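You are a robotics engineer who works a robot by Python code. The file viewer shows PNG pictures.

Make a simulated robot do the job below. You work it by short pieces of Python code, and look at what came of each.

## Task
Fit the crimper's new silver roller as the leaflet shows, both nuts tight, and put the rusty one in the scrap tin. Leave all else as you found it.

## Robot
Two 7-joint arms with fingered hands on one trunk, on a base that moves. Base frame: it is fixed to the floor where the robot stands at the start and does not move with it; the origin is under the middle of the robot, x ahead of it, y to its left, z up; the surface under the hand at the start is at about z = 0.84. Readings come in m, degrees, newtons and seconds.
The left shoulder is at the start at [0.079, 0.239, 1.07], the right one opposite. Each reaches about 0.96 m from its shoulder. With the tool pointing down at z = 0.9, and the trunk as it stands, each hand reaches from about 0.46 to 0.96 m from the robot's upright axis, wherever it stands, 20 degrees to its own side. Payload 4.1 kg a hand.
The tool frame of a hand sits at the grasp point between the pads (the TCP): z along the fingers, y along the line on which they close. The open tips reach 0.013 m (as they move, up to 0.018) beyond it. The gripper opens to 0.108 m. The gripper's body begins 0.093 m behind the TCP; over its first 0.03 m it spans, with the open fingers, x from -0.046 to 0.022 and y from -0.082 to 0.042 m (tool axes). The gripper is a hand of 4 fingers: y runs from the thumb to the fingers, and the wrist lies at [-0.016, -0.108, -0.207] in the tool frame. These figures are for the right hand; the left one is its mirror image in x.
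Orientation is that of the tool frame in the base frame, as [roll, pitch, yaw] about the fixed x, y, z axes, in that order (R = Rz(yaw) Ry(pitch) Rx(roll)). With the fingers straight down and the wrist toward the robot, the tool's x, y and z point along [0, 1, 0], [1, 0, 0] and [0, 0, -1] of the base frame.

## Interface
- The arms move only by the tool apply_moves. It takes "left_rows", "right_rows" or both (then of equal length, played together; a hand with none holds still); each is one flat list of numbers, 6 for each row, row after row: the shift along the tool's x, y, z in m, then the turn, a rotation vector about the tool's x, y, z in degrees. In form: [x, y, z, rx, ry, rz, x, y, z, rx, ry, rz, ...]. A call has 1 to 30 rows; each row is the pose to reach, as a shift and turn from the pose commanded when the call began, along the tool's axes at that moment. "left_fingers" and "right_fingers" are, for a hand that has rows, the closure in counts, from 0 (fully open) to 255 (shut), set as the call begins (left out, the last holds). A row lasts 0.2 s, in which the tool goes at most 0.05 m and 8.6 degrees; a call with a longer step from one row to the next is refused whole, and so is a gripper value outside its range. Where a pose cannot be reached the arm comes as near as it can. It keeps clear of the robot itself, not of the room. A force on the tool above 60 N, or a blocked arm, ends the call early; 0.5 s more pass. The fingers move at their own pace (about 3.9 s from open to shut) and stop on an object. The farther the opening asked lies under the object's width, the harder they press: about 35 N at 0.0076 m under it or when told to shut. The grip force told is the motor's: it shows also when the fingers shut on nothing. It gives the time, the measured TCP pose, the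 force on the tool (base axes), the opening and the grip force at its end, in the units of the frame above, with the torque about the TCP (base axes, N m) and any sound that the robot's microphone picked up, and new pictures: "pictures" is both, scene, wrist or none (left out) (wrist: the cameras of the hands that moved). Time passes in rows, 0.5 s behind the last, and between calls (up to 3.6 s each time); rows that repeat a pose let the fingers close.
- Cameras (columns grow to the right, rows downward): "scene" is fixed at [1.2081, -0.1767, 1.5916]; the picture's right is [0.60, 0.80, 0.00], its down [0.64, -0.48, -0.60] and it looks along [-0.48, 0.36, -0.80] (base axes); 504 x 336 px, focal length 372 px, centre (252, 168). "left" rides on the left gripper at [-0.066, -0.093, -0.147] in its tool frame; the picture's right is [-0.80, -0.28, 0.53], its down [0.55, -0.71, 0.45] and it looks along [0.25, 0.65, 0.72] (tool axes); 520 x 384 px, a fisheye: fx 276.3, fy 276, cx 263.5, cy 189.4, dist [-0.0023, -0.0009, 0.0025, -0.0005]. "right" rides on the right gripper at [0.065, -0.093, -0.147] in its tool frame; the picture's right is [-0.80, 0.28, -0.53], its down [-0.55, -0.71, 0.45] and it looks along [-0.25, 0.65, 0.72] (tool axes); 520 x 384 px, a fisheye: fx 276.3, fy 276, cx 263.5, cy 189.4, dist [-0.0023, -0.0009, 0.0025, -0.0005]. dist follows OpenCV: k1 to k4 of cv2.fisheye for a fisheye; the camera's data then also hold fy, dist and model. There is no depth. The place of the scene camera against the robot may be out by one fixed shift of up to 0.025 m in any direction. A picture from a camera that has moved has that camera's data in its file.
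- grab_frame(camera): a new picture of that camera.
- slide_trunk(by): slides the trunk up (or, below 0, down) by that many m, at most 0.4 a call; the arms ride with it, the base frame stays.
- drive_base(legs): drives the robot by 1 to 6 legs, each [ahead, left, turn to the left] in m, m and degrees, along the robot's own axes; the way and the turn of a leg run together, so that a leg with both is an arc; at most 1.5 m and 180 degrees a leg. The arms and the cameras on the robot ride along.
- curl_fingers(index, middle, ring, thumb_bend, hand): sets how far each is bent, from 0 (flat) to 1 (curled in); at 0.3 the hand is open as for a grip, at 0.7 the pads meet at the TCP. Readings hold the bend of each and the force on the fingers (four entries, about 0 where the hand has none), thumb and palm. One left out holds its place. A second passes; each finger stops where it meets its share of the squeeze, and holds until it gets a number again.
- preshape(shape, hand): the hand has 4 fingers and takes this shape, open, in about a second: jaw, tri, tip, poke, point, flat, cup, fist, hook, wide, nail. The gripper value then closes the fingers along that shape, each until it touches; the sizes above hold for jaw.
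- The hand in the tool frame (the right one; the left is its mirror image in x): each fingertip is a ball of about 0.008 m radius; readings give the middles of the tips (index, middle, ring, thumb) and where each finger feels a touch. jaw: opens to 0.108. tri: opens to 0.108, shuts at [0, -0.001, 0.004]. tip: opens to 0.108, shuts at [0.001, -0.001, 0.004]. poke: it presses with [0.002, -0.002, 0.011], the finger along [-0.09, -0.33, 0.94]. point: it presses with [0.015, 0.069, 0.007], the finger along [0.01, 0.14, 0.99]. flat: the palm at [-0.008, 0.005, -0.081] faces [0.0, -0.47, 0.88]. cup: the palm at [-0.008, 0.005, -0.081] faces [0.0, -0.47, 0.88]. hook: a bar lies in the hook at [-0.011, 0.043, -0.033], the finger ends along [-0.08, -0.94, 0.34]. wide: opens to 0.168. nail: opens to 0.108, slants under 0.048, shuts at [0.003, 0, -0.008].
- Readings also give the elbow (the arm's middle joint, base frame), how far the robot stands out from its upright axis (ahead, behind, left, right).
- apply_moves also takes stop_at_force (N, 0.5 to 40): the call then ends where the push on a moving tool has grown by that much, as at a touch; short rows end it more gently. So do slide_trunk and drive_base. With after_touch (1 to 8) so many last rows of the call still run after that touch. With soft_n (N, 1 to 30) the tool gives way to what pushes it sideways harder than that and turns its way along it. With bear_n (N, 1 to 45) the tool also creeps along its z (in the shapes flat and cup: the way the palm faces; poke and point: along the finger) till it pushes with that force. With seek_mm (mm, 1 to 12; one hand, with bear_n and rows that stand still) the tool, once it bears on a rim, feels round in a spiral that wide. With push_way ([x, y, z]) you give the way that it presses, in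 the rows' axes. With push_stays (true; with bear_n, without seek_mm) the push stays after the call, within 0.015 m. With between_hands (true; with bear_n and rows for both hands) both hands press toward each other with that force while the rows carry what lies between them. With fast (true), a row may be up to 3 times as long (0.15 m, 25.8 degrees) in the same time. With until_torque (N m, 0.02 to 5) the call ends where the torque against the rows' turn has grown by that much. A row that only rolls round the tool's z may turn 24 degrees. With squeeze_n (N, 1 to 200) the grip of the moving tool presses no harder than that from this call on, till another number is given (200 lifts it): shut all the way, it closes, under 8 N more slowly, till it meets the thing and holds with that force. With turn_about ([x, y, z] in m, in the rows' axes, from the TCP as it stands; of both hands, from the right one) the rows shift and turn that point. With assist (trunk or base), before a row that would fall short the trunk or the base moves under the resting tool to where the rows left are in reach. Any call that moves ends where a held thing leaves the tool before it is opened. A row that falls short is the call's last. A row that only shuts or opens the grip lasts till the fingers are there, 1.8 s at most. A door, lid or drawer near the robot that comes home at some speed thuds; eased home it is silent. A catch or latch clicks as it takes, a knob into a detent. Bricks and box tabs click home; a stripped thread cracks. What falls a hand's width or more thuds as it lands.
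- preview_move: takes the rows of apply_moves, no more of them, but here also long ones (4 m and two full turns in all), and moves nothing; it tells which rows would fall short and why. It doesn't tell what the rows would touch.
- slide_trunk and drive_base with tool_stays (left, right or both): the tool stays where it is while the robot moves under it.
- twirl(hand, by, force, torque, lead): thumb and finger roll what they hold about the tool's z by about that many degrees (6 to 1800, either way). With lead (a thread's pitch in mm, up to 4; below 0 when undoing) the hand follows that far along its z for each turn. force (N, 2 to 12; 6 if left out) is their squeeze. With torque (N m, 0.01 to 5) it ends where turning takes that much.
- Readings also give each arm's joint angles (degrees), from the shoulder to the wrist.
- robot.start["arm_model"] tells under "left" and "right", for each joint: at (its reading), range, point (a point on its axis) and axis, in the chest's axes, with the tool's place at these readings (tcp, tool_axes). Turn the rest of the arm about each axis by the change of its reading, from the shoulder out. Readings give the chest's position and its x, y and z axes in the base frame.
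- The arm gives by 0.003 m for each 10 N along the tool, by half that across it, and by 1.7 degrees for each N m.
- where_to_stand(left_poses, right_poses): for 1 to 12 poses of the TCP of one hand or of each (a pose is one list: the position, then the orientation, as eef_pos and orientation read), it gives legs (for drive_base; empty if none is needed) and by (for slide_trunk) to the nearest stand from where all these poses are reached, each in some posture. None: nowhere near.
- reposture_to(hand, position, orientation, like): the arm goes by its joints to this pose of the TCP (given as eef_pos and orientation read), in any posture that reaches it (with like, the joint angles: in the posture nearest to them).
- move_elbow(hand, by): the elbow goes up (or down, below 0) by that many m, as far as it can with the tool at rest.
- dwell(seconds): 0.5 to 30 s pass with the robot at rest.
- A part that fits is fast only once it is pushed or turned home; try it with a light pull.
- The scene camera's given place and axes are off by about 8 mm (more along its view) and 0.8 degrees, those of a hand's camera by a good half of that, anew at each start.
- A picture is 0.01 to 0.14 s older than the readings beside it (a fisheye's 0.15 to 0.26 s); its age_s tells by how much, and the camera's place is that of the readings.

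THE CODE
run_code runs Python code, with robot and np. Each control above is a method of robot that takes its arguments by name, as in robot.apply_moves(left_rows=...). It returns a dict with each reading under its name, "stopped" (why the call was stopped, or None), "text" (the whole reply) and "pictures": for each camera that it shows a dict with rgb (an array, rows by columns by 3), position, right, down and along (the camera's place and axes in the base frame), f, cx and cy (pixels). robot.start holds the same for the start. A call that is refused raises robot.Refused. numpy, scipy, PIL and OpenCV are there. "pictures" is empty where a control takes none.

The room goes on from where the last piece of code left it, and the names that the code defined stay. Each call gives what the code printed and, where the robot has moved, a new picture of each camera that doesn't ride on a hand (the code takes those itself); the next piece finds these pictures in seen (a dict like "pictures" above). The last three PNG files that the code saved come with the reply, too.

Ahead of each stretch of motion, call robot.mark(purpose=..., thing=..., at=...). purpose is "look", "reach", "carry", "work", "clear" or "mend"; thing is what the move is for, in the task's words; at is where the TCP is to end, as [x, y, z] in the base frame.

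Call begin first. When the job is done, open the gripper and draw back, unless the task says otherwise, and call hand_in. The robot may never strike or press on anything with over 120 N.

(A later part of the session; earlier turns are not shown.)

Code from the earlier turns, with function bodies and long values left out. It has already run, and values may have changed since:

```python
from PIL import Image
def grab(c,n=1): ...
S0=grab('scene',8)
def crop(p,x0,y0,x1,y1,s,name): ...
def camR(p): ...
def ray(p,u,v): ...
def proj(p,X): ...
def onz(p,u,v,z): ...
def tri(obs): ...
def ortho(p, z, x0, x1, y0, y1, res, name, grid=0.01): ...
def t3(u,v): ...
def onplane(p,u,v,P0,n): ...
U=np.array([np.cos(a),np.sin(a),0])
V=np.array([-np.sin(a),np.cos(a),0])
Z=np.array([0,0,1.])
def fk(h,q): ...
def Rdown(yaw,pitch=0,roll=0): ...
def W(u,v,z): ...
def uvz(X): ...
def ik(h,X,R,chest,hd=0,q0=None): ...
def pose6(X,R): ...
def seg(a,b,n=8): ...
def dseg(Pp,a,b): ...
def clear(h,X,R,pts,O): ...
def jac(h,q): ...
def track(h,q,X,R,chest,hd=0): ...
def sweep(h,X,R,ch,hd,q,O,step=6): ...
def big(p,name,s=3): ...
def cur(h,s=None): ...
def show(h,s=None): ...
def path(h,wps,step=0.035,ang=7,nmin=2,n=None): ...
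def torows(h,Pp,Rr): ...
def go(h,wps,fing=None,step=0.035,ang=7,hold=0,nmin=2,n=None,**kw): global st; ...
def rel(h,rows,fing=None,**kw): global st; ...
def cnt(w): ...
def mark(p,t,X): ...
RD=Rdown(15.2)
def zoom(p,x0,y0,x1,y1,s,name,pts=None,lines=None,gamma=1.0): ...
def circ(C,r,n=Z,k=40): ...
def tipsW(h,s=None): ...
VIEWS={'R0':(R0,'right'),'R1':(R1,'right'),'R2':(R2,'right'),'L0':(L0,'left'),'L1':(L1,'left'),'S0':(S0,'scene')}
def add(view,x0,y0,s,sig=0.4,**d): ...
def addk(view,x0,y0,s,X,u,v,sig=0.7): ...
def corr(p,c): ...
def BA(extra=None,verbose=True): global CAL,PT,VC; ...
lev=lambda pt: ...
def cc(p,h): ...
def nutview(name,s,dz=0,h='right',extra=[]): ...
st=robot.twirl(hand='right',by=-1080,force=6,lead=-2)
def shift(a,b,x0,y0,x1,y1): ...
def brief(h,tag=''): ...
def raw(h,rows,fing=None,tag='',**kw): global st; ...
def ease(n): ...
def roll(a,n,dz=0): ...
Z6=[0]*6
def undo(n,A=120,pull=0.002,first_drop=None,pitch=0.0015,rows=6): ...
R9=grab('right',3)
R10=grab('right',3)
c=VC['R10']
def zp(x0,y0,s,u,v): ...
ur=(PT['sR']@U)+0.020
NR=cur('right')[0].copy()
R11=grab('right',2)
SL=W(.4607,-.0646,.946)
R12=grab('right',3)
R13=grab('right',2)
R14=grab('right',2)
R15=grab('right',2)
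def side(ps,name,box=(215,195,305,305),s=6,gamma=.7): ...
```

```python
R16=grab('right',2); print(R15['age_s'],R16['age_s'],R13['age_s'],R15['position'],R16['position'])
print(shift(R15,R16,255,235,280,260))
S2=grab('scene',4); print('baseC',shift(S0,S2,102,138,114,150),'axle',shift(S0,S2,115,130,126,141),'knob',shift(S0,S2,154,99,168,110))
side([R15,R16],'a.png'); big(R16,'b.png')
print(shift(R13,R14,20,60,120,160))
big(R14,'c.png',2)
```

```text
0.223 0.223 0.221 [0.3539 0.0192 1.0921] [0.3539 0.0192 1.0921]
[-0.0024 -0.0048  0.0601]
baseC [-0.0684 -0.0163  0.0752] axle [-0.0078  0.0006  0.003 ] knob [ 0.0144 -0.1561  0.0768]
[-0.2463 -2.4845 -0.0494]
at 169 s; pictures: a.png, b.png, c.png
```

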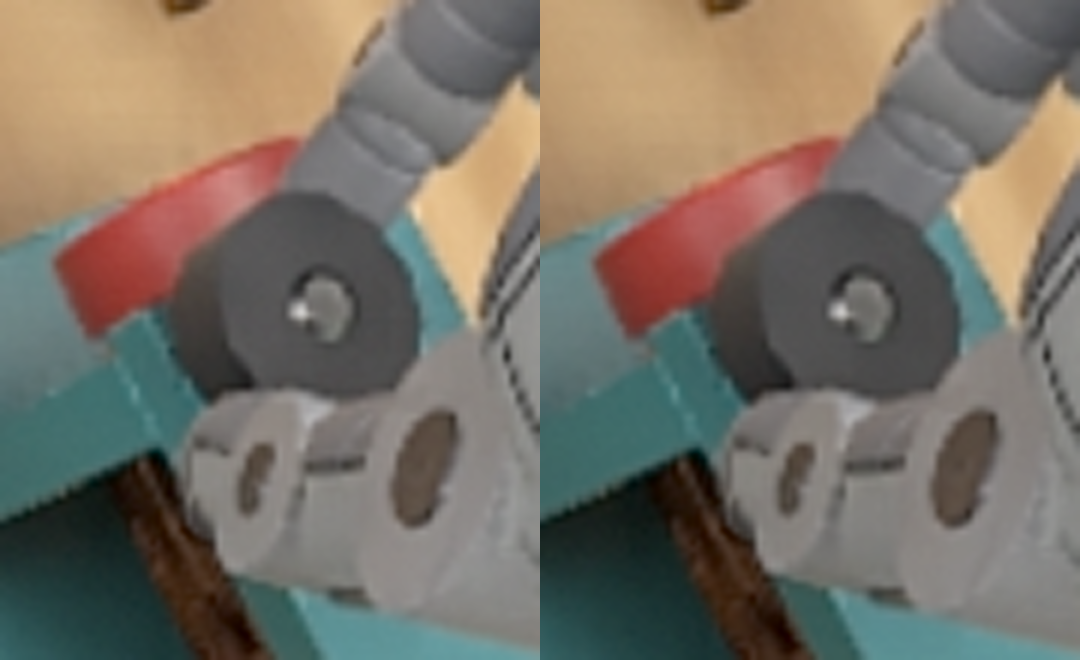

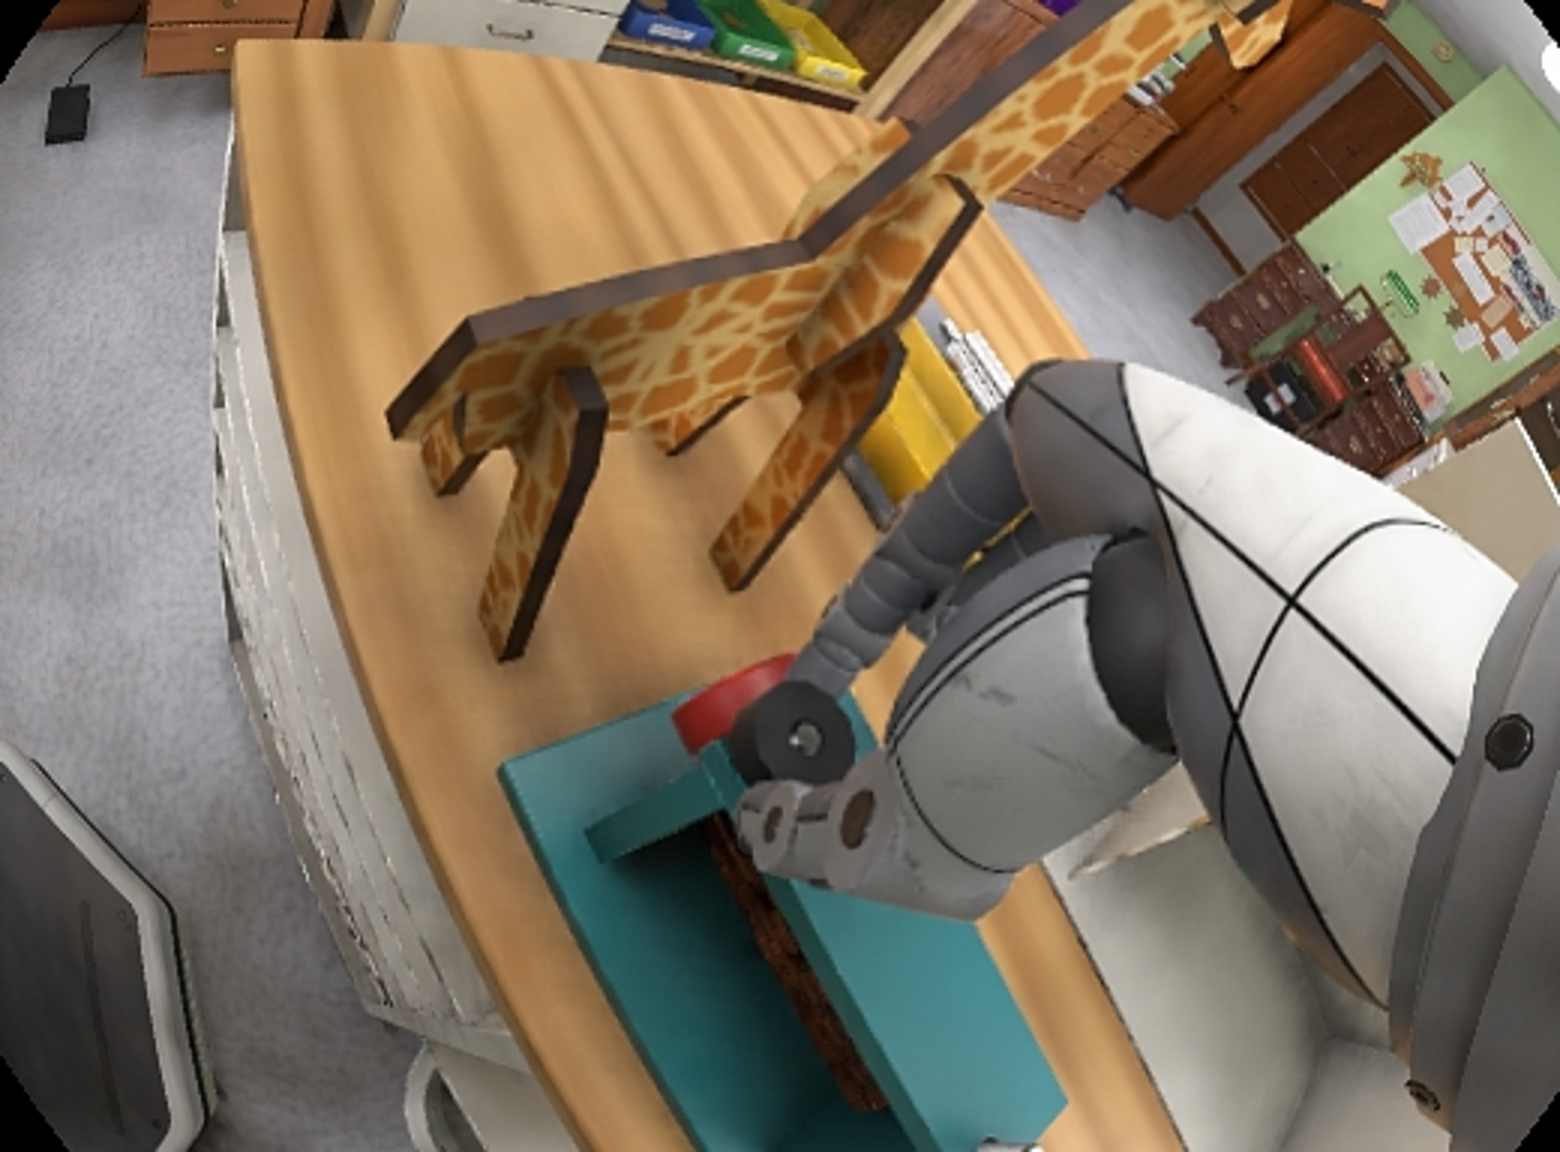

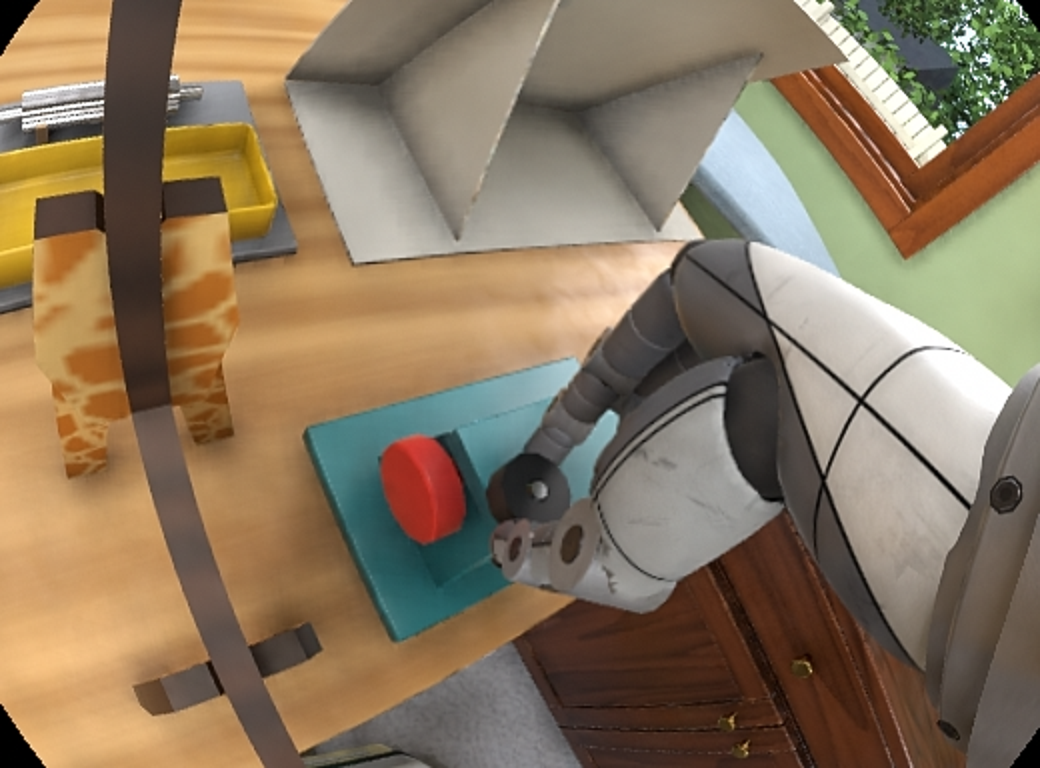

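```python
def strokes(n,A,pitch=0.0015,rows=5,sq=8):
    # A<0 undoes, A>0 tightens
    for i in range(n):
        raw('right',[Z6]*2+roll(-A,rows),fing=cnt(0.038),tag='back')
        if st['stopped']: return 'stop'
        raw('right',[Z6]*2+roll(A,rows,pitch*A/360),fing=255,squeeze_n=sq,tag='turn')
        if st['stopped'] or np.linalg.norm(st['right_wrist_force'])>6: return 'stop'
print(strokes(5,-90))
R17=grab('right',2); side([R16,R17],'a.png')
```

```text
back t 171.7 [ 0.4608 -0.0643  0.9463] ori [-179.8, -0.3, 54.9] F [-0.  -0.5  0.9] Tz -0.03 w 0.0382 ff 0.1 0.0 touch []  []
turn t 174.4 [ 0.4619 -0.0636  0.9469] ori [179.6, 0.5, 144.9] F [ 0.4 -1.8 -0.1] Tz -0.01 w 0.0223 ff 6.1 7.0 touch [[0.0003, 0.0131, 0.0039], [-0.0007, -0.0141, 0.0033]]  []
back t 177.4 [ 0.461  -0.0637  0.9462] ori [-179.9, -0.4, 54.8] F [ 1.1  0.1 -0.4] Tz 0.0 w 0.0366 ff 0.1 0.0 touch []  []
turn t 180.9 [ 0.4603 -0.0639  0.9467] ori [179.7, 0.0, 144.8] F [ 2.8  0.8 -0.1] Tz -0.04 w 0.0223 ff 9.6 6.8 touch [[0.0007, 0.0133, 0.0041], [-0.0007, -0.0137, 0.0034]]  []
back t 184.3 [ 0.4602 -0.0636  0.9469] ori [179.9, -0.1, 54.9] F [ 0.8 -0.   0. ] Tz 0.01 w 0.0385 ff 0.1 0.1 touch []  []
turn t 187.1 [ 0.4606 -0.0633  0.9486] ori [179.6, 0.3, 144.8] F [-0.8  0.2 -0.4] Tz -0.01 w 0.0217 ff 7.3 8.0 touch [[0.0013, 0.0127, 0.0048], [-0.0005, -0.0137, 0.0034]]  []
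back t 190.0 [ 0.4612 -0.0646  0.9473] ori [-179.9, -0.1, 54.9] F [-1.1  0.2  0.5] Tz 0.01 w 0.0396 ff 0.1 0.1 touch []  []
turn t 192.9 [ 0.4594 -0.064   0.9485] ori [179.7, 0.3, 144.6] F [-0.8 -0.7 -0.3] Tz -0.03 w 0.0234 ff 6.8 7.8 touch [[0.0003, 0.0126, 0.0045], [-0.0008, -0.0146, 0.003]]  []
back t 196.5 [ 0.4611 -0.0655  0.9475] ori [180.0, -0.4, 54.9] F [ 0.4  0.3 -0.4] Tz 0.03 w 0.0377 ff 0.0 0.0 touch []  []
turn t 199.4 [ 0.4614 -0.0636  0.9469] ori [179.7, 0.0, 144.7] F [ 1.3  0.5 -0.2] Tz -0.03 w 0.0228 ff 8.6 6.8 touch [[0.0002, 0.0128, 0.0037], [-0.0012, -0.0135, 0.0027]]  []
None
at 199 s; pictures: scene, a.png
```

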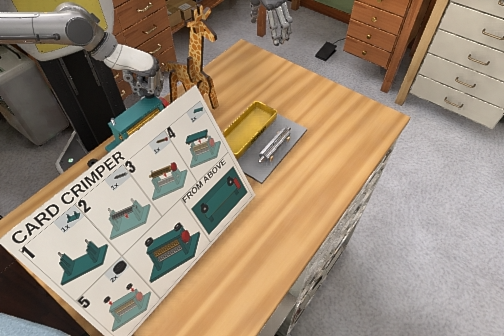

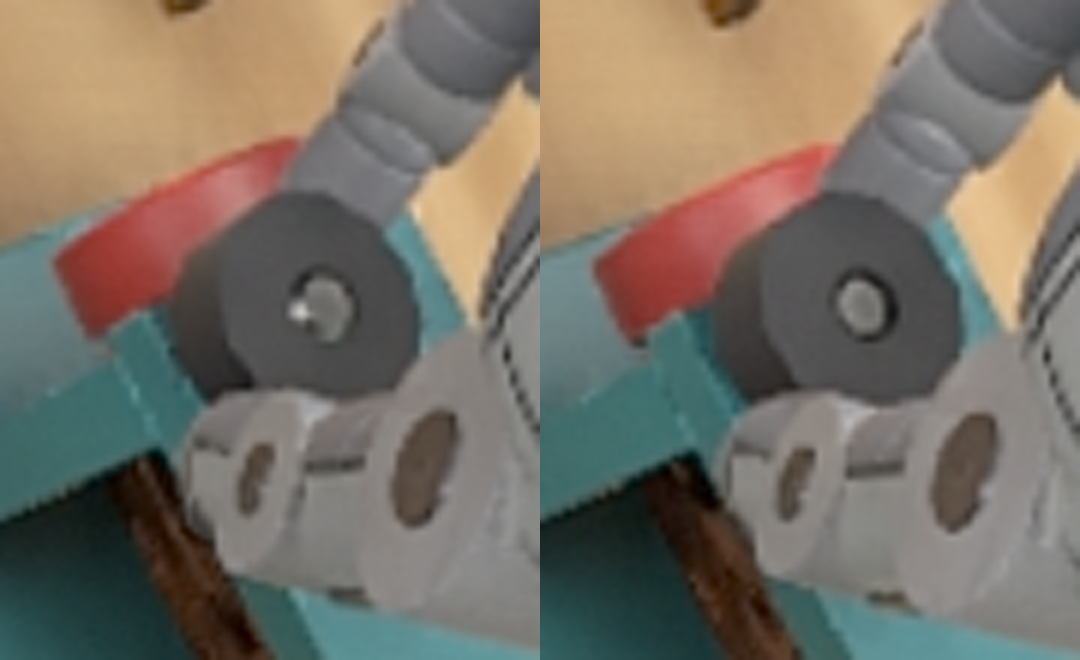

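```python
r=strokes(7,-90)
if r is None: print(undo(4,A=90,first_drop=0,rows=5))
R18=grab('right',2); side([R17,R18],'a.png')
```

```text
back t 203.1 [ 0.4614 -0.0632  0.9489] ori [179.9, 0.2, 54.8] F [-0.3  0.7 -0.8] Tz 0.03 w 0.0375 ff 0.0 0.0 touch []  []
turn t 205.8 [ 0.4616 -0.0628  0.9492] ori [179.7, 0.2, 144.9] F [-0.4 -0.6  0.8] Tz -0.05 w 0.0222 ff 6.8 7.0 touch [[0.0004, 0.0128, 0.0036], [-0.001, -0.0128, 0.0029]]  []
back t 208.5 [ 0.46   -0.0628  0.949 ] ori [-179.8, -0.2, 54.8] F [-0.8  0.1 -0.5] Tz -0.03 w 0.0383 ff 0.0 0.0 touch []  []
turn t 211.9 [ 0.4603 -0.0625  0.949 ] ori [179.5, 0.0, 144.6] F [ 1.4 -1.1  0.4] Tz 0.0 w 0.0226 ff 8.2 7.1 touch [[0.0003, 0.0135, 0.0043], [-0.0018, -0.0145, 0.0025]]  []
back t 214.8 [ 0.4599 -0.0633  0.9493] ori [180.0, -0.4, 54.7] F [-0.5 -0.7  0.2] Tz 0.0 w 0.0381 ff 0.0 0.0 touch []  []
turn t 217.5 [ 0.4621 -0.0637  0.949 ] ori [179.8, 0.5, 144.8] F [ 1.3 -0.2  0.5] Tz 0.01 w 0.0219 ff 7.5 6.6 touch [[0.0004, 0.0124, 0.0042], [-0.0013, -0.0142, 0.0027]]  []
back t 220.4 [ 0.4606 -0.064   0.9503] ori [180.0, -0.3, 54.7] F [-0.3 -0.3  0.2] Tz 0.0 w 0.0364 ff 0.1 0.0 touch []  []
turn t 223.1 [ 0.4611 -0.0641  0.95  ] ori [179.6, 0.4, 144.9] F [ 2.1 -1.8 -0.6] Tz -0.04 w 0.0225 ff 6.8 6.5 touch [[-0.0004, 0.0141, 0.0042], [-0.0017, -0.0136, 0.0032]]  []
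back t 226.0 [ 0.4605 -0.0642  0.9503] ori [-179.9, -0.2, 54.7] F [ 0.2  0.8 -0.1] Tz -0.01 w 0.0389 ff 0.0 0.0 touch []  []
turn t 228.7 [ 0.4607 -0.0633  0.9516] ori [179.8, 0.4, 144.9] F [ 0.7 -2.   0.1] Tz -0.12 w 0.022 ff 6.9 7.4 touch [[-0.0005, 0.0132, 0.0047], [-0.0011, -0.014, 0.0029]]  []
back t 231.6 [ 0.4606 -0.0637  0.9518] ori [-180.0, -0.5, 54.9] F [-0.6  0.4  0.3] Tz 0.01 w 0.0359 ff 0.0 0.1 touch []  []
turn t 234.3 [ 0.4609 -0.0638  0.9512] ori [179.7, 0.2, 144.8] F [ 1.7  0.5 -0.5] Tz -0.03 w 0.0224 ff 8.1 7.0 touch [[0.0007, 0.013, 0.0037], [-0.0023, -0.0148, 0.0036]]  []
back t 237.6 [ 0.4599 -0.0636  0.9514] ori [180.0, -0.1, 54.9] F [-0.   0.3  0.1] Tz -0.01 w 0.0382 ff 0.0 0.1 touch []  []
turn t 241.2 [ 0.46   -0.0634  0.9517] ori [179.7, -0.1, 144.8] F [2.3 1.  0.4] Tz -0.03 w 0.0217 ff 8.6 5.9 touch [[0.0016, 0.013, 0.0045], [-0.0013, -0.0138, 0.0026]]  []
back t 243.9 [ 0.4587 -0.0645  0.952 ] ori [-179.9, -0.5, 54.8] F [-0.4 -0.5  0. ] Tz 0.0 w 0.0403 ff 0.0 0.1 touch []  []
turn t 247.0 [ 0.4604 -0.0644  0.9521] ori [180.0, 0.0, 144.9] F [ 1.7 -1.7 -4.2] Tz -0.04 w 0.0247 ff 6.9 6.0 touch [[-0.0005, 0.0141, 0.0038], [-0.0007, -0.0134, 0.0032]]  []
back t 249.6 [ 0.4605 -0.0634  0.952 ] ori [-179.9, 0.0, 54.9] F [-0.6  0.1  0. ] Tz -0.02 w 0.0384 ff 0.0 0.1 touch []  []
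turn t 252.7 [ 0.46   -0.065   0.9538] ori [-179.9, 0.2, 144.7] F [1.3 1.5 0.2] Tz 0.0 w 0.0225 ff 7.6 7.1 touch [[0.001, 0.0141, 0.0046], [-0.0015, -0.0136, 0.0029]]  []
free?
at 253 s; pictures: scene, a.png
```

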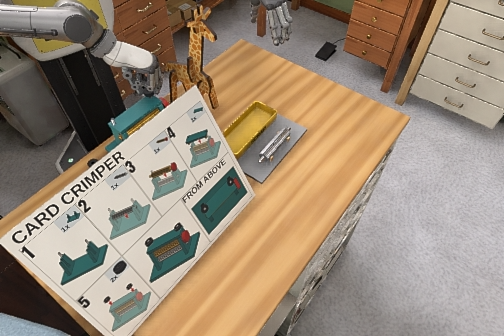

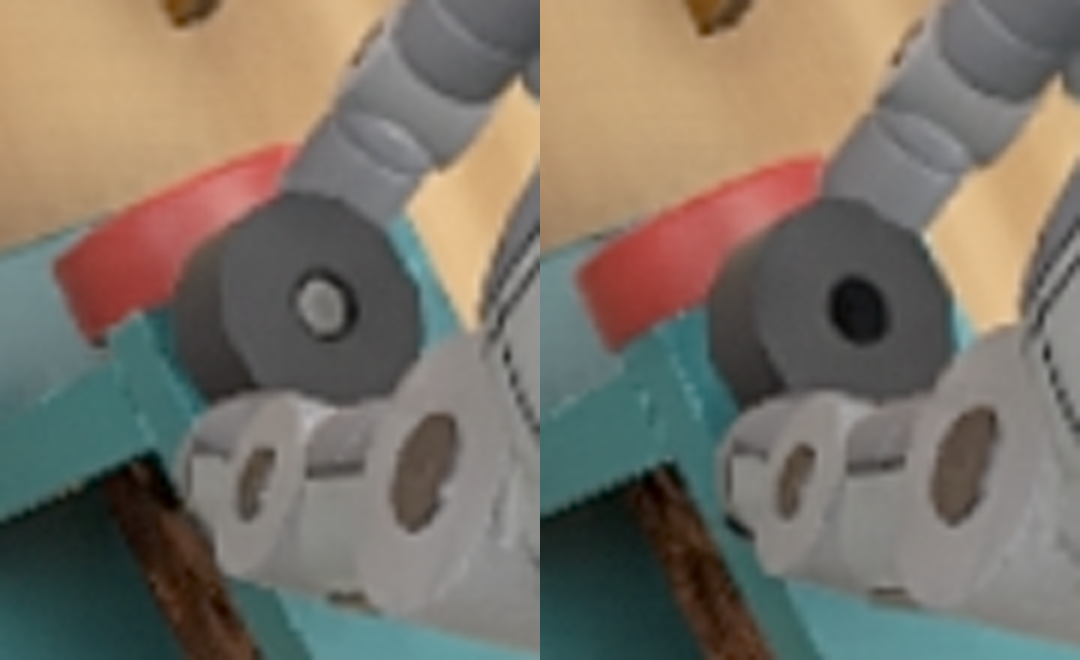

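```python
st_offL=st
NL=W(.447,-.325,.853); mark('carry','left nut',NL)
raw('right',[[0,0,-0.005*k] for k in range(1,5)],stop_at_force=6,tag='lift')
if not st['stopped'] and abs(st['right_wrist_force'][2])<2 and st['right_grip_width']>0.018:
    go('right',[(W(.459,-.10,.995),Rdown(45)),(W(.452,-.24,.985),Rdown(28)),(W(.447,-.318,.925),Rdown(17)),(W(.447,-.325,.862),RD)])
    raw('right',[[0,0,0.002*k] for k in range(1,7)],stop_at_force=3,tag='down')
R19=grab('right',2); st19=st; side([R10,R19],'a.png'); big(R19,'b.png')
```

```text
lift t 254.0 [ 0.4609 -0.0647  0.9764] ori [-179.9, -0.1, 144.6] F [0.  0.8 0.2] Tz 0.01 w 0.0229 ff 7.2 7.1 touch [[0.0002, 0.0136, 0.004], [-0.001, -0.014, 0.0031]]  []
t 256.9 right uvz [ 0.448  -0.3244  0.8574] ori [179.8, -0.1, 105.3] F [-0.7 -0.  -0.3] T [0.0, -0.01, -0.01] w 0.0228 gf 8.0 ff [7.3, 0.0, 0.0, 0.0, 7.3, 0.0] stopped None
   tips [[0.0006, 0.0192, 0.0039], [-0.0094, -0.002, -0.0624], [-0.027, -0.0046, -0.071], [-0.0009, -0.0198, 0.0033]] q [105.7, 71.7, -109.5, 117.8, -113.9, 42.5, -113.5] elbow [ 0.14 -0.55  1.24] chest [-0.0458, 0.0002, 1.0674]
   * right_touch : [[0.001, 0.0137, 0.0041], None, None, [-0.0006, -0.0138, 0.0032]]
   * right joints allow a turn about the tool's z of : [330.0, -10.0]
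down t 258.4 [ 0.4489 -0.3241  0.8539] ori [179.8, 0.0, 105.3] F [ 0.2 -0.1  1.8] Tz -0.02 w 0.0236 ff 7.5 7.5 touch [[0.0005, 0.0134, 0.0041], [-0.0017, -0.0141, 0.0034]] stopped in row 5 (right hand): the force on the tool changed by as much as was asked; the commanded pose now lies on the row's line, as far along as the tool got []
at 258 s; pictures: scene, a.png, b.png
```

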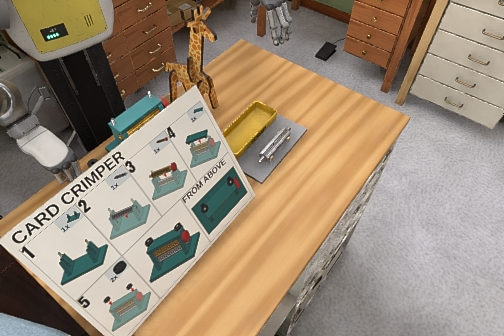

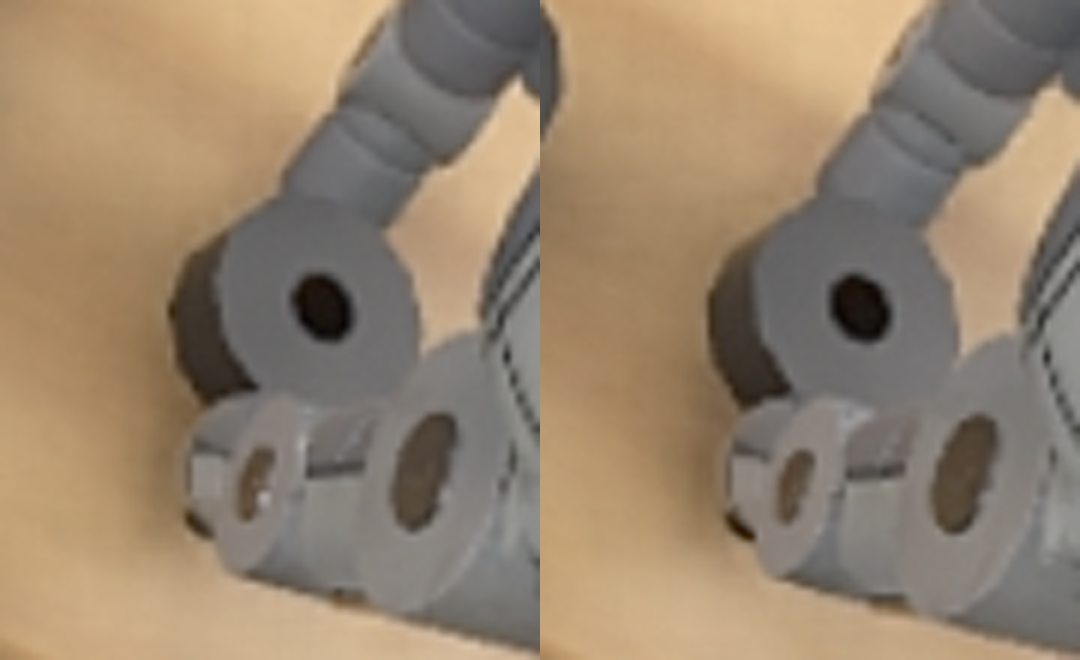

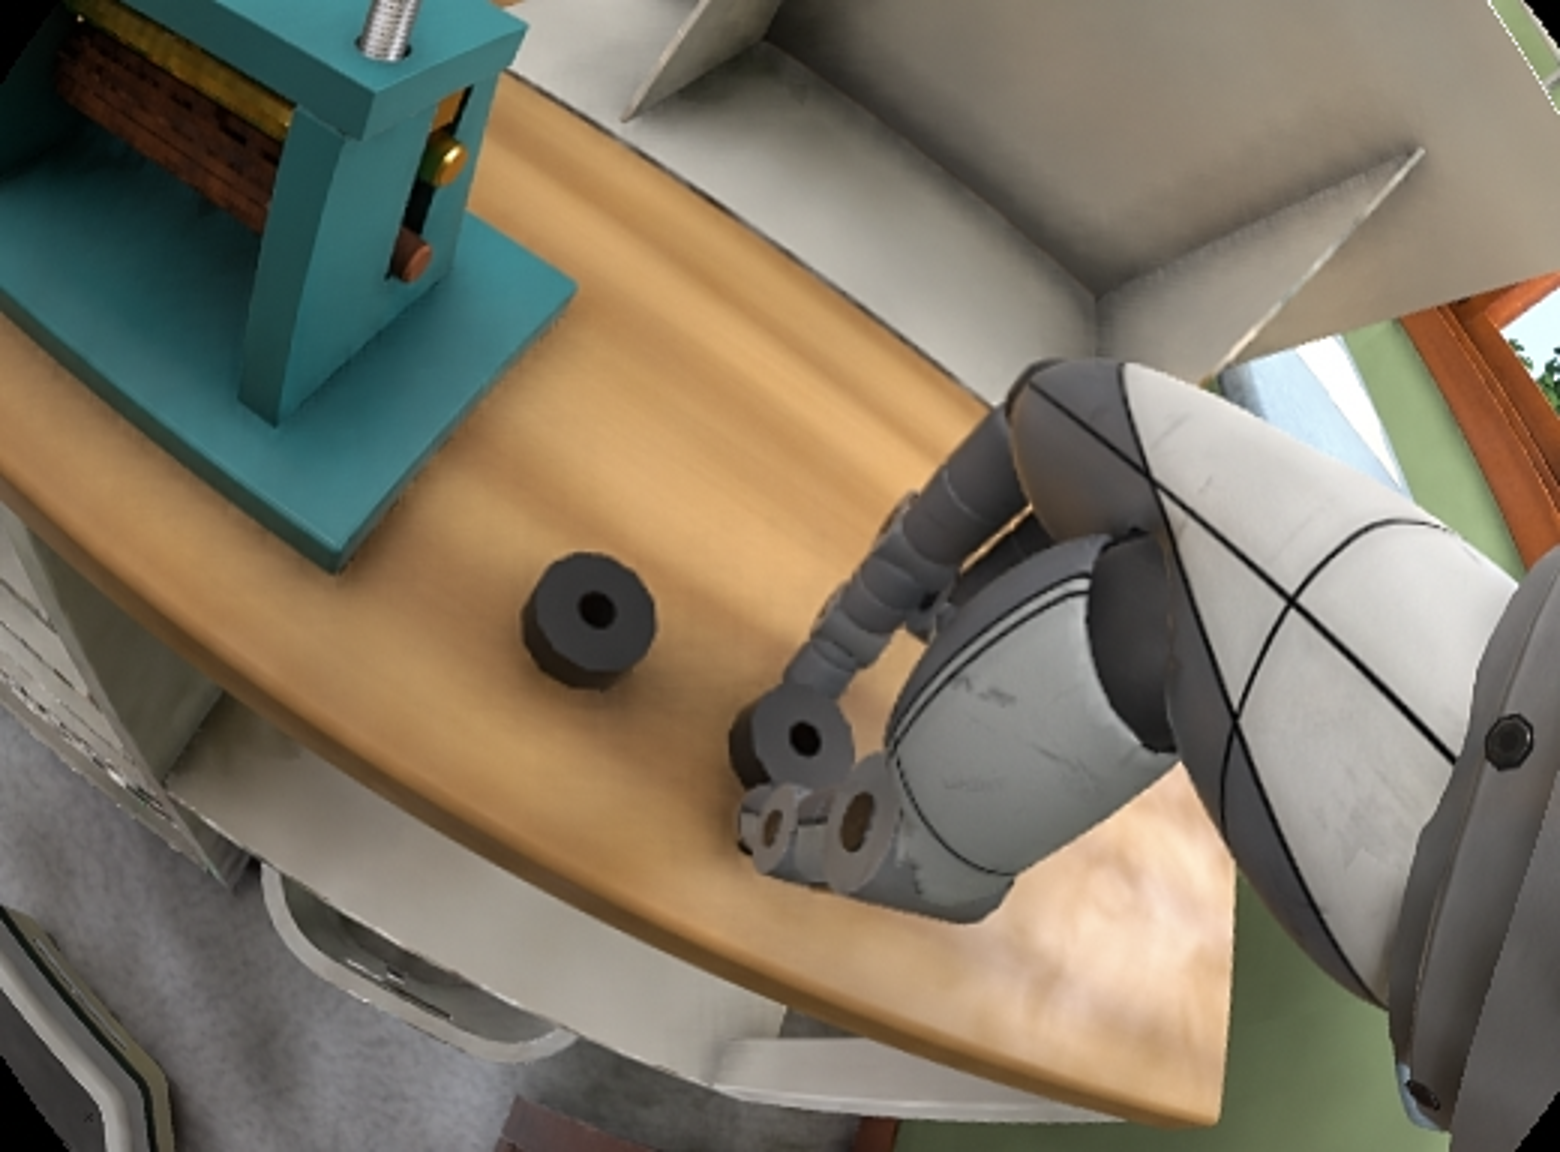

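```python
zoom(R19,70,0,200,150,9,'a.png',gamma=.65)
zoom(R19,160,170,240,240,12,'b.png',gamma=.65)
```

```text
at 258 s; pictures: a.png, b.png
```

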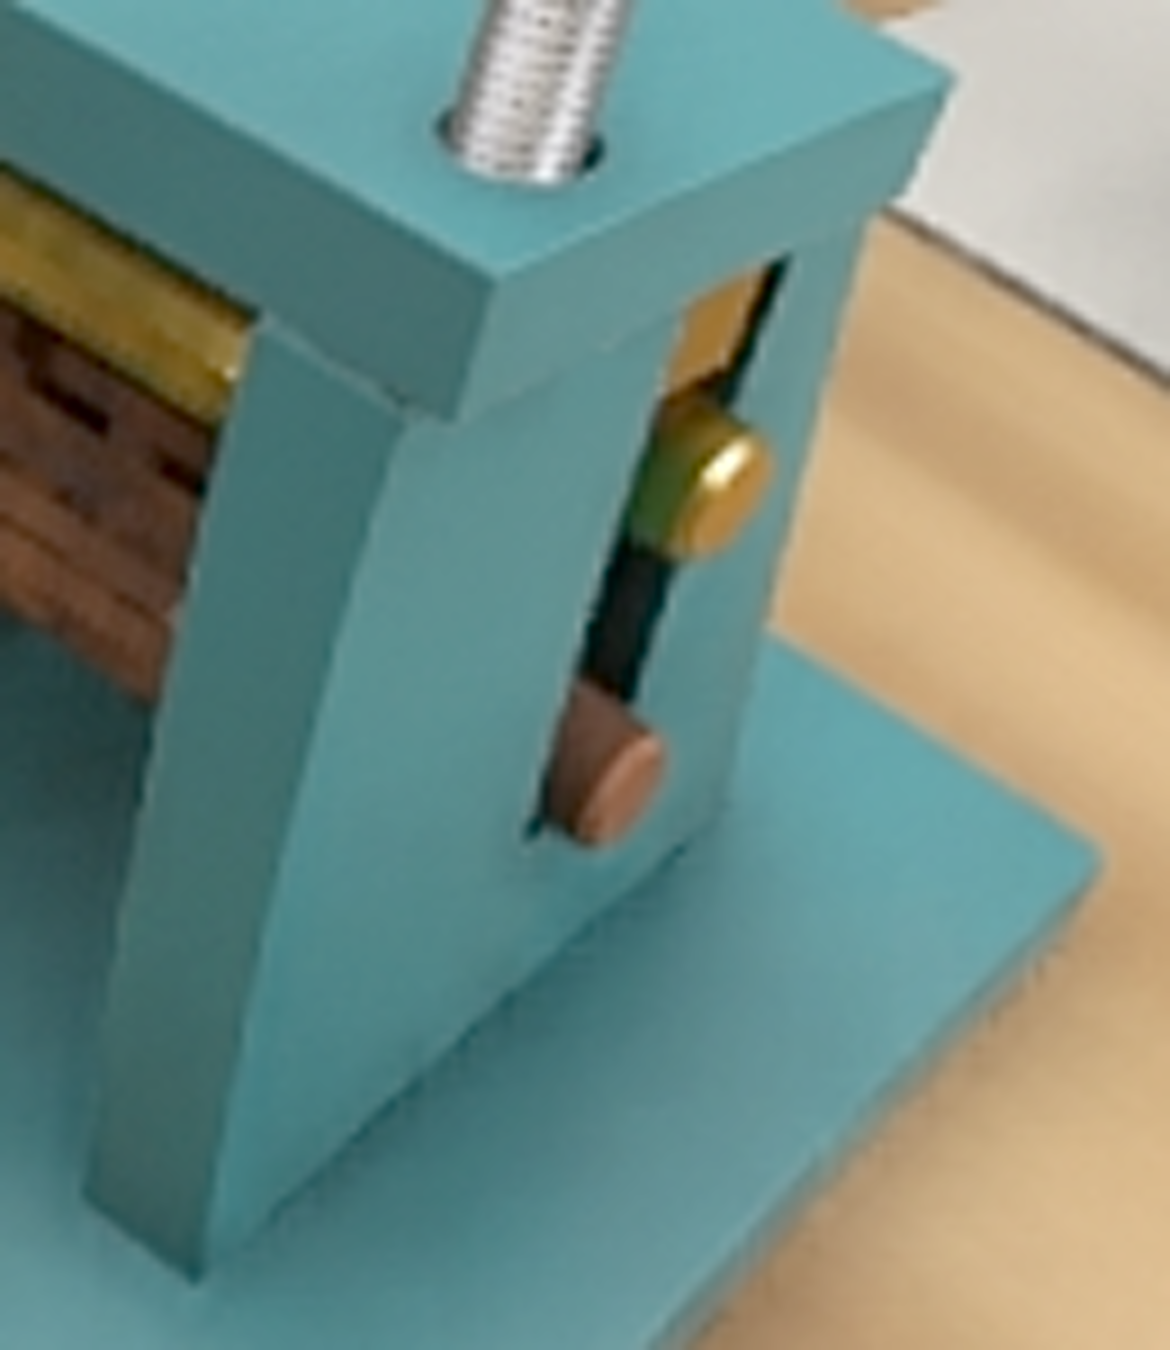

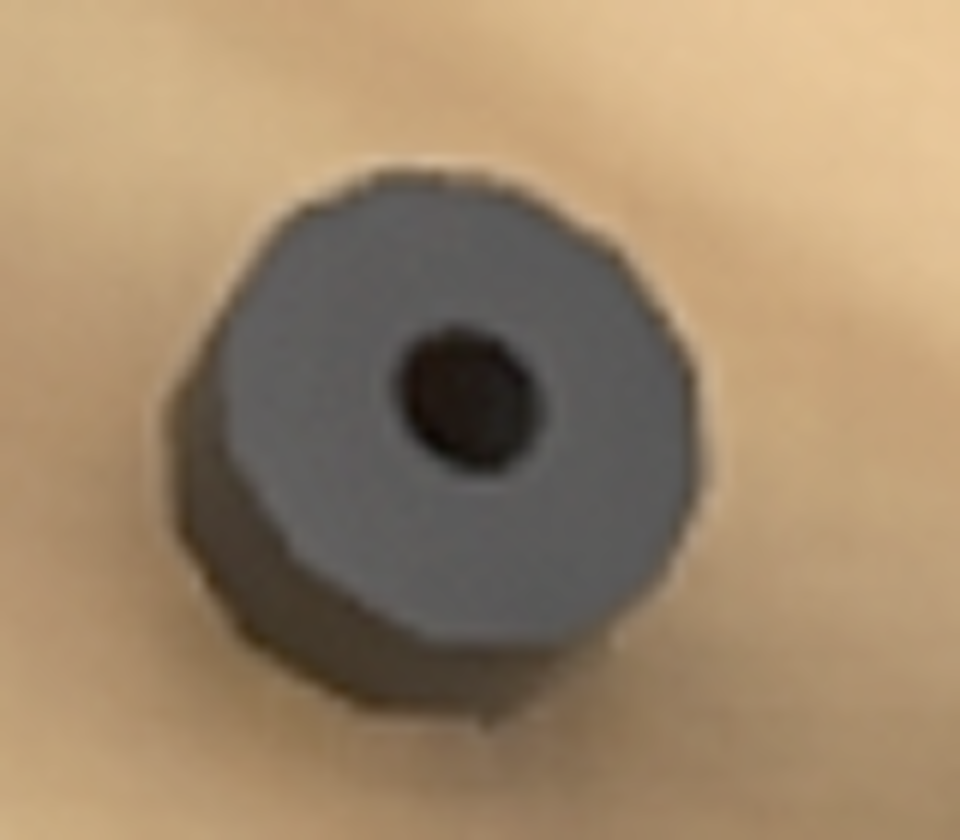

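```python
NL=cur('right')[0].copy()
VIEWS['R19']=(R19,'right'); VIEWS['R14']=(R14,'right'); VIEWS['R16']=(R16,'right')
add('R19',70,0,9,0.6,brN=(497,278),brR=(959,76),B=(1108,855),pR=(198,1286),pRi=(82,1195),axR=(625,790),axB=(730,497))
add('R10',170,25,10,1.0,axR=(365,1080),axB=(545,790))
add('R19',0,0,3,0.8,C=(338,558),TC=(1220,1119),G1=(625,121))
add('R14',215,195,6,0.5,sL=(328,298),brL=(80,118)); add('R16',215,195,6,0.5,sL=(328,309))
add('R14',0,0,2,0.8,A=(304,427),D=(397,642),B=(574,357),SC=(354,263),G1=(459,241)); add('R16',0,0,3,0.7,D=(499,764),pL=(604,866),g2=(502,663),g1=(735,592))
BA(lev,verbose=False)
for n in ['A','B','C','D','sL','sR','brL','brR','brN','pL','pR','pRi','axR','axB']: print(n,uvz(PT[n]))
c=VC['R19']
for n,(u,v) in dict(slotbot=(525,842),slot_near_top=(683,305),slot_far_top=(795,250),slot_far_low=(637,700),padbottom=(728,365),far_foot=(718,820),far_top=(872,215)).items(): print(n,uvz(onplane(c,*zp(70,0,9,u,v),PT['pR'],V)))
print('nutR',uvz(onz(c,*zp(160,170,12,468,400),0.854)))
RD=Rdown(15.5)
mark('clear','left nut',NL+Z*.05)
raw('right',[Z6],fing=cnt(0.04),tag='open')
R20=grab('right',2)
BR=W(.4705,-.1245,.932); mark('reach','top bar',BR)
go('right',[(W(.449,-.324,.90),RD),(W(.455,-.28,.975),RD),(W(.4705,-.1245,.99),RD)],fing=cnt(0.07))
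st=robot.preshape(shape='tri',hand='right'); show('right')
R21=grab('right',2); big(R21,'a.png')
```

```text
rms 0.8018409201821154
right [-1.0335 -0.8865 -1.7963] [ 0.1169 -0.3494  0.372 ]
left [-0.5331  5.7688  1.9265] [-0.2539 -0.245  -0.2248]
scene [ 1.7673 -3.8285  7.2408] [0.2726 0.1085 0.2809]
  big R16 g1 [0.3688 2.0657]
  big R0 [ 0.6188 -0.0602  1.078 ] [ 0.75   -2.3018]
  big R3 [ 0.5194 -0.0501  0.942 ] [-0.8408  1.5491]
  big R5 [ 0.5057 -0.1046  0.9446] [-1.6503 -0.4309]
A [ 0.5358 -0.0299  0.8493]
B [ 0.5361 -0.2186  0.8494]
C [ 0.4278 -0.2193  0.8492]
D [ 0.4266 -0.0309  0.8492]
sL [ 0.4604 -0.065   0.9476]
sR [ 0.4608 -0.1848  0.9477]
brL [ 0.4932 -0.0561  0.9316]
brR [ 0.4934 -0.1934  0.9318]
brN [ 0.4489 -0.1938  0.9319]
pL [ 0.4419 -0.071   0.8516]
pR [ 0.4419 -0.1903  0.8512]
pRi [ 0.4416 -0.1789  0.8519]
axR [ 0.48   -0.1952  0.8768]
axB [ 0.482  -0.1948  0.9025]
slotbot [ 0.4761 -0.1903  0.8706]
slot_near_top [ 0.4753 -0.1903  0.9182]
slot_far_top [ 0.4871 -0.1903  0.9182]
slot_far_low [ 0.4872 -0.1903  0.878 ]
padbottom [ 0.4839 -0.1903  0.9101]
far_foot [ 0.5097 -0.1903  0.8506]
far_top [ 0.496  -0.1903  0.9181]
nutR [ 0.4482 -0.2702  0.854 ]
open t 260.0 [ 0.4472 -0.3242  0.8545] ori [179.8, 0.0, 105.3] F [ 0.2 -0.   0.6] Tz 0.0 w 0.0407 ff 0.1 0.0 touch []  []
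t 262.5 right uvz [ 0.4702 -0.1232  0.9889] ori [-179.9, -0.2, 105.4] F [ 0.4 -0.2  0.5] T [-0.01, -0.02, 0.02] w 0.0724 gf 0.0 ff [0.0, 0.0, 0.0, 0.0, 0.1, 0.0] stopped None
   tips [[0.0004, 0.0432, 0.0035], [-0.0083, -0.0042, -0.0505], [-0.0271, -0.0083, -0.0601], [-0.0048, -0.0428, 0.0035]] q [123.4, 49.2, -100.5, 110.8, -94.9, 56.5, -102.9] elbow [ 0.22 -0.42  1.33] chest [-0.0467, 0.0022, 1.0678]
   * right joints allow a turn about the tool's z of : [330.0, -40.0]
t 263.4 right uvz [ 0.4701 -0.1234  0.989 ] ori [-179.9, -0.3, 105.4] F [ 0.5 -0.  -0.1] T [-0.04, -0.04, -0.01] w 0.1041 gf 0.0 ff [0.1, 0.0, 0.0, 0.1, 0.1, 0.1] stopped None
   tips [[0.0079, 0.0603, 0.0046], [-0.0105, 0.0589, 0.0038], [-0.0271, -0.0083, -0.0601], [-0.0064, -0.0615, 0.0019]] q [123.3, 49.2, -100.5, 110.8, -95.0, 56.4, -102.9] elbow [ 0.22 -0.42  1.33] chest [-0.0468, 0.0019, 1.0678]
at 263 s; pictures: scene, a.png
```

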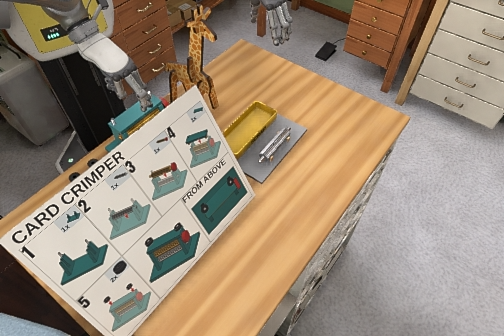

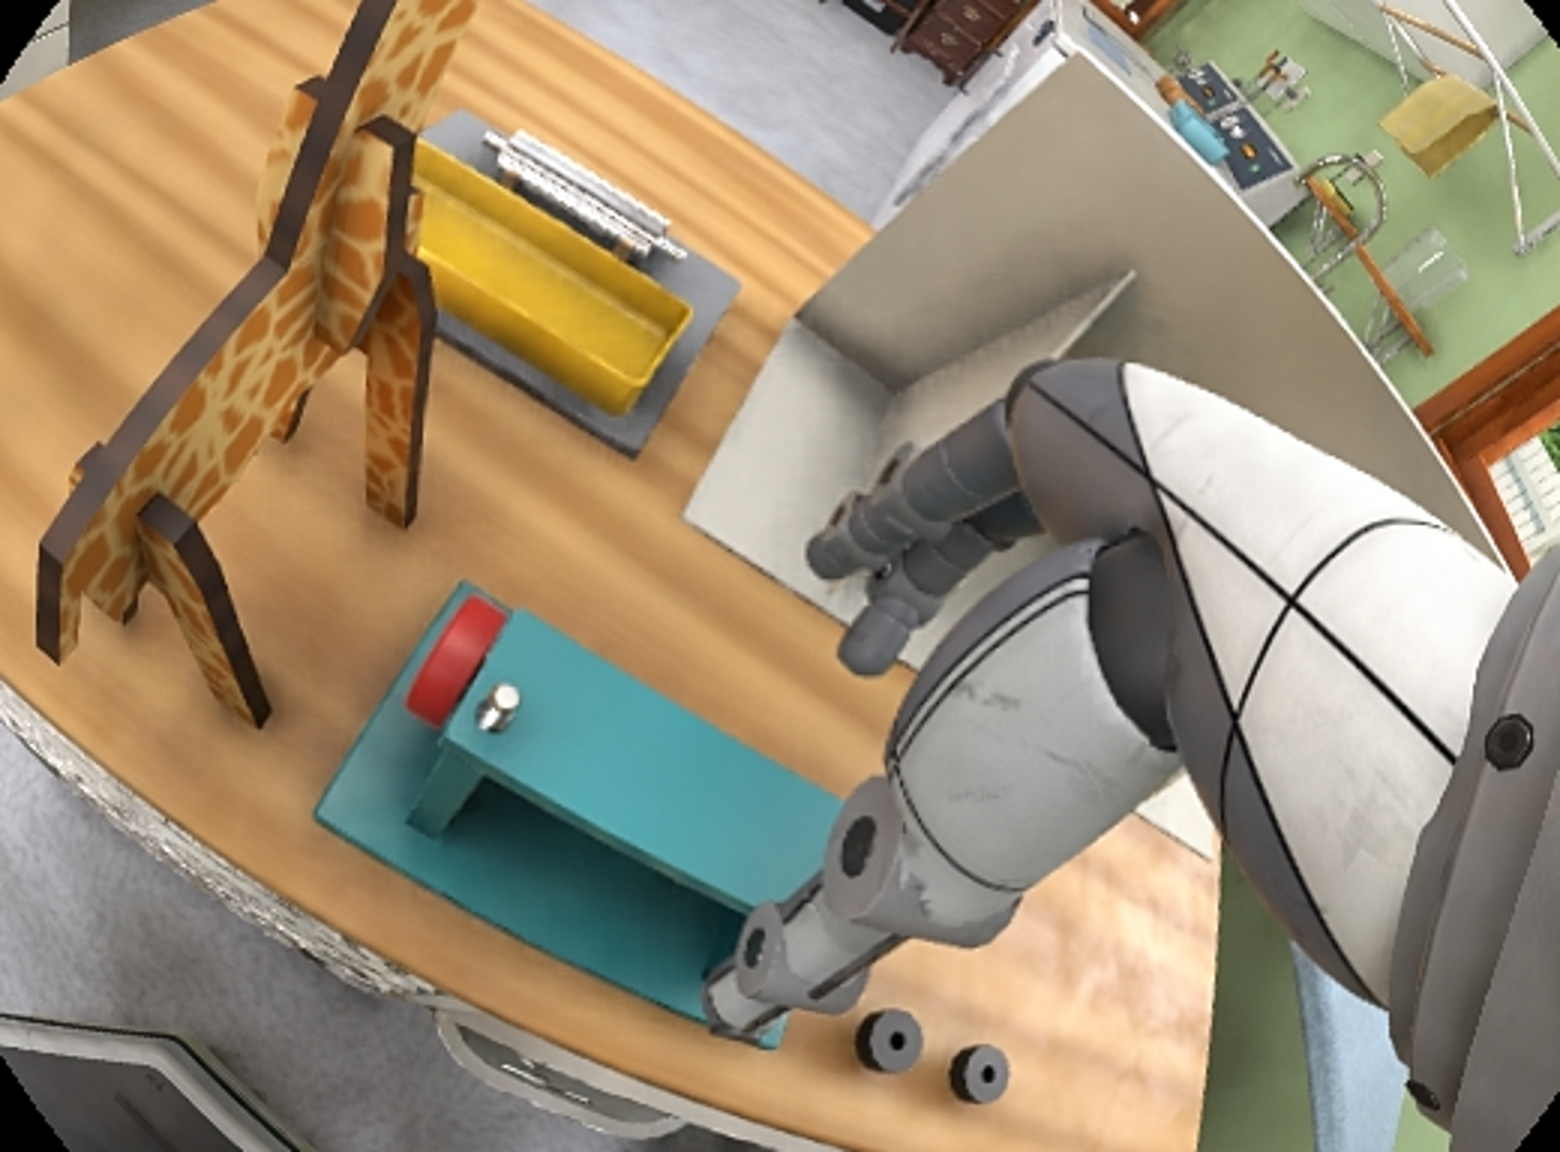

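```python
BR=W(.4715,-.123,.9315)
go('right',[(BR,RD)],fing=cnt(0.056),n=6,hold=1)
R22=grab('right',2)
rel('right',[Z6],fing=255,squeeze_n=12)
R23=grab('right',3); st23=st
side([R22,R23],'a.png',box=(140,150,340,350),s=4)
```

```text
t 265.0 right uvz [ 0.4714 -0.1232  0.9317] ori [180.0, 0.1, 105.4] F [-0.5 -0.3  0.6] T [-0.01, 0.01, 0.0] w 0.0564 gf 0.1 ff [0.0, 0.1, 0.0, 0.0, 0.1, 0.1] stopped None
   tips [[0.0084, 0.0362, 0.0045], [-0.0084, 0.0355, 0.0042], [-0.0271, -0.0083, -0.0601], [-0.0039, -0.0358, 0.003]] q [119.1, 45.7, -102.2, 112.9, -103.9, 55.1, -95.1] elbow [ 0.25 -0.41  1.3 ] chest [-0.0467, 0.002, 1.0678]
   * right joints allow a turn about the tool's z of : [330.0, -40.0]
t 266.5 right uvz [ 0.4717 -0.1236  0.9317] ori [180.0, 0.1, 105.4] F [ 1.   0.  -0.5] T [0.0, 0.02, -0.02] w 0.0396 gf 11.8 ff [5.8, 5.5, 0.0, 0.0, 10.9, 0.1] stopped None
   tips [[0.0093, 0.0253, 0.0039], [-0.0094, 0.0268, 0.0048], [-0.0266, -0.008, -0.066], [-0.0022, -0.0298, 0.0033]] q [119.0, 45.8, -102.2, 112.8, -103.8, 55.1, -95.2] elbow [ 0.25 -0.41  1.3 ] chest [-0.0466, 0.0019, 1.0678]
   * left_mean force : [0.19, -0.15, -0.03]
   * right_mean force : [0.02, 0.02, -0.13]
   * right_touch : [[0.01, 0.0208, 0.0037], [-0.0096, 0.0208, 0.0038], None, [-0.0022, -0.0244, 0.0027]]
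   * right joints allow a turn about the tool's z of : [330.0, -40.0]
at 267 s; pictures: scene, a.png
```

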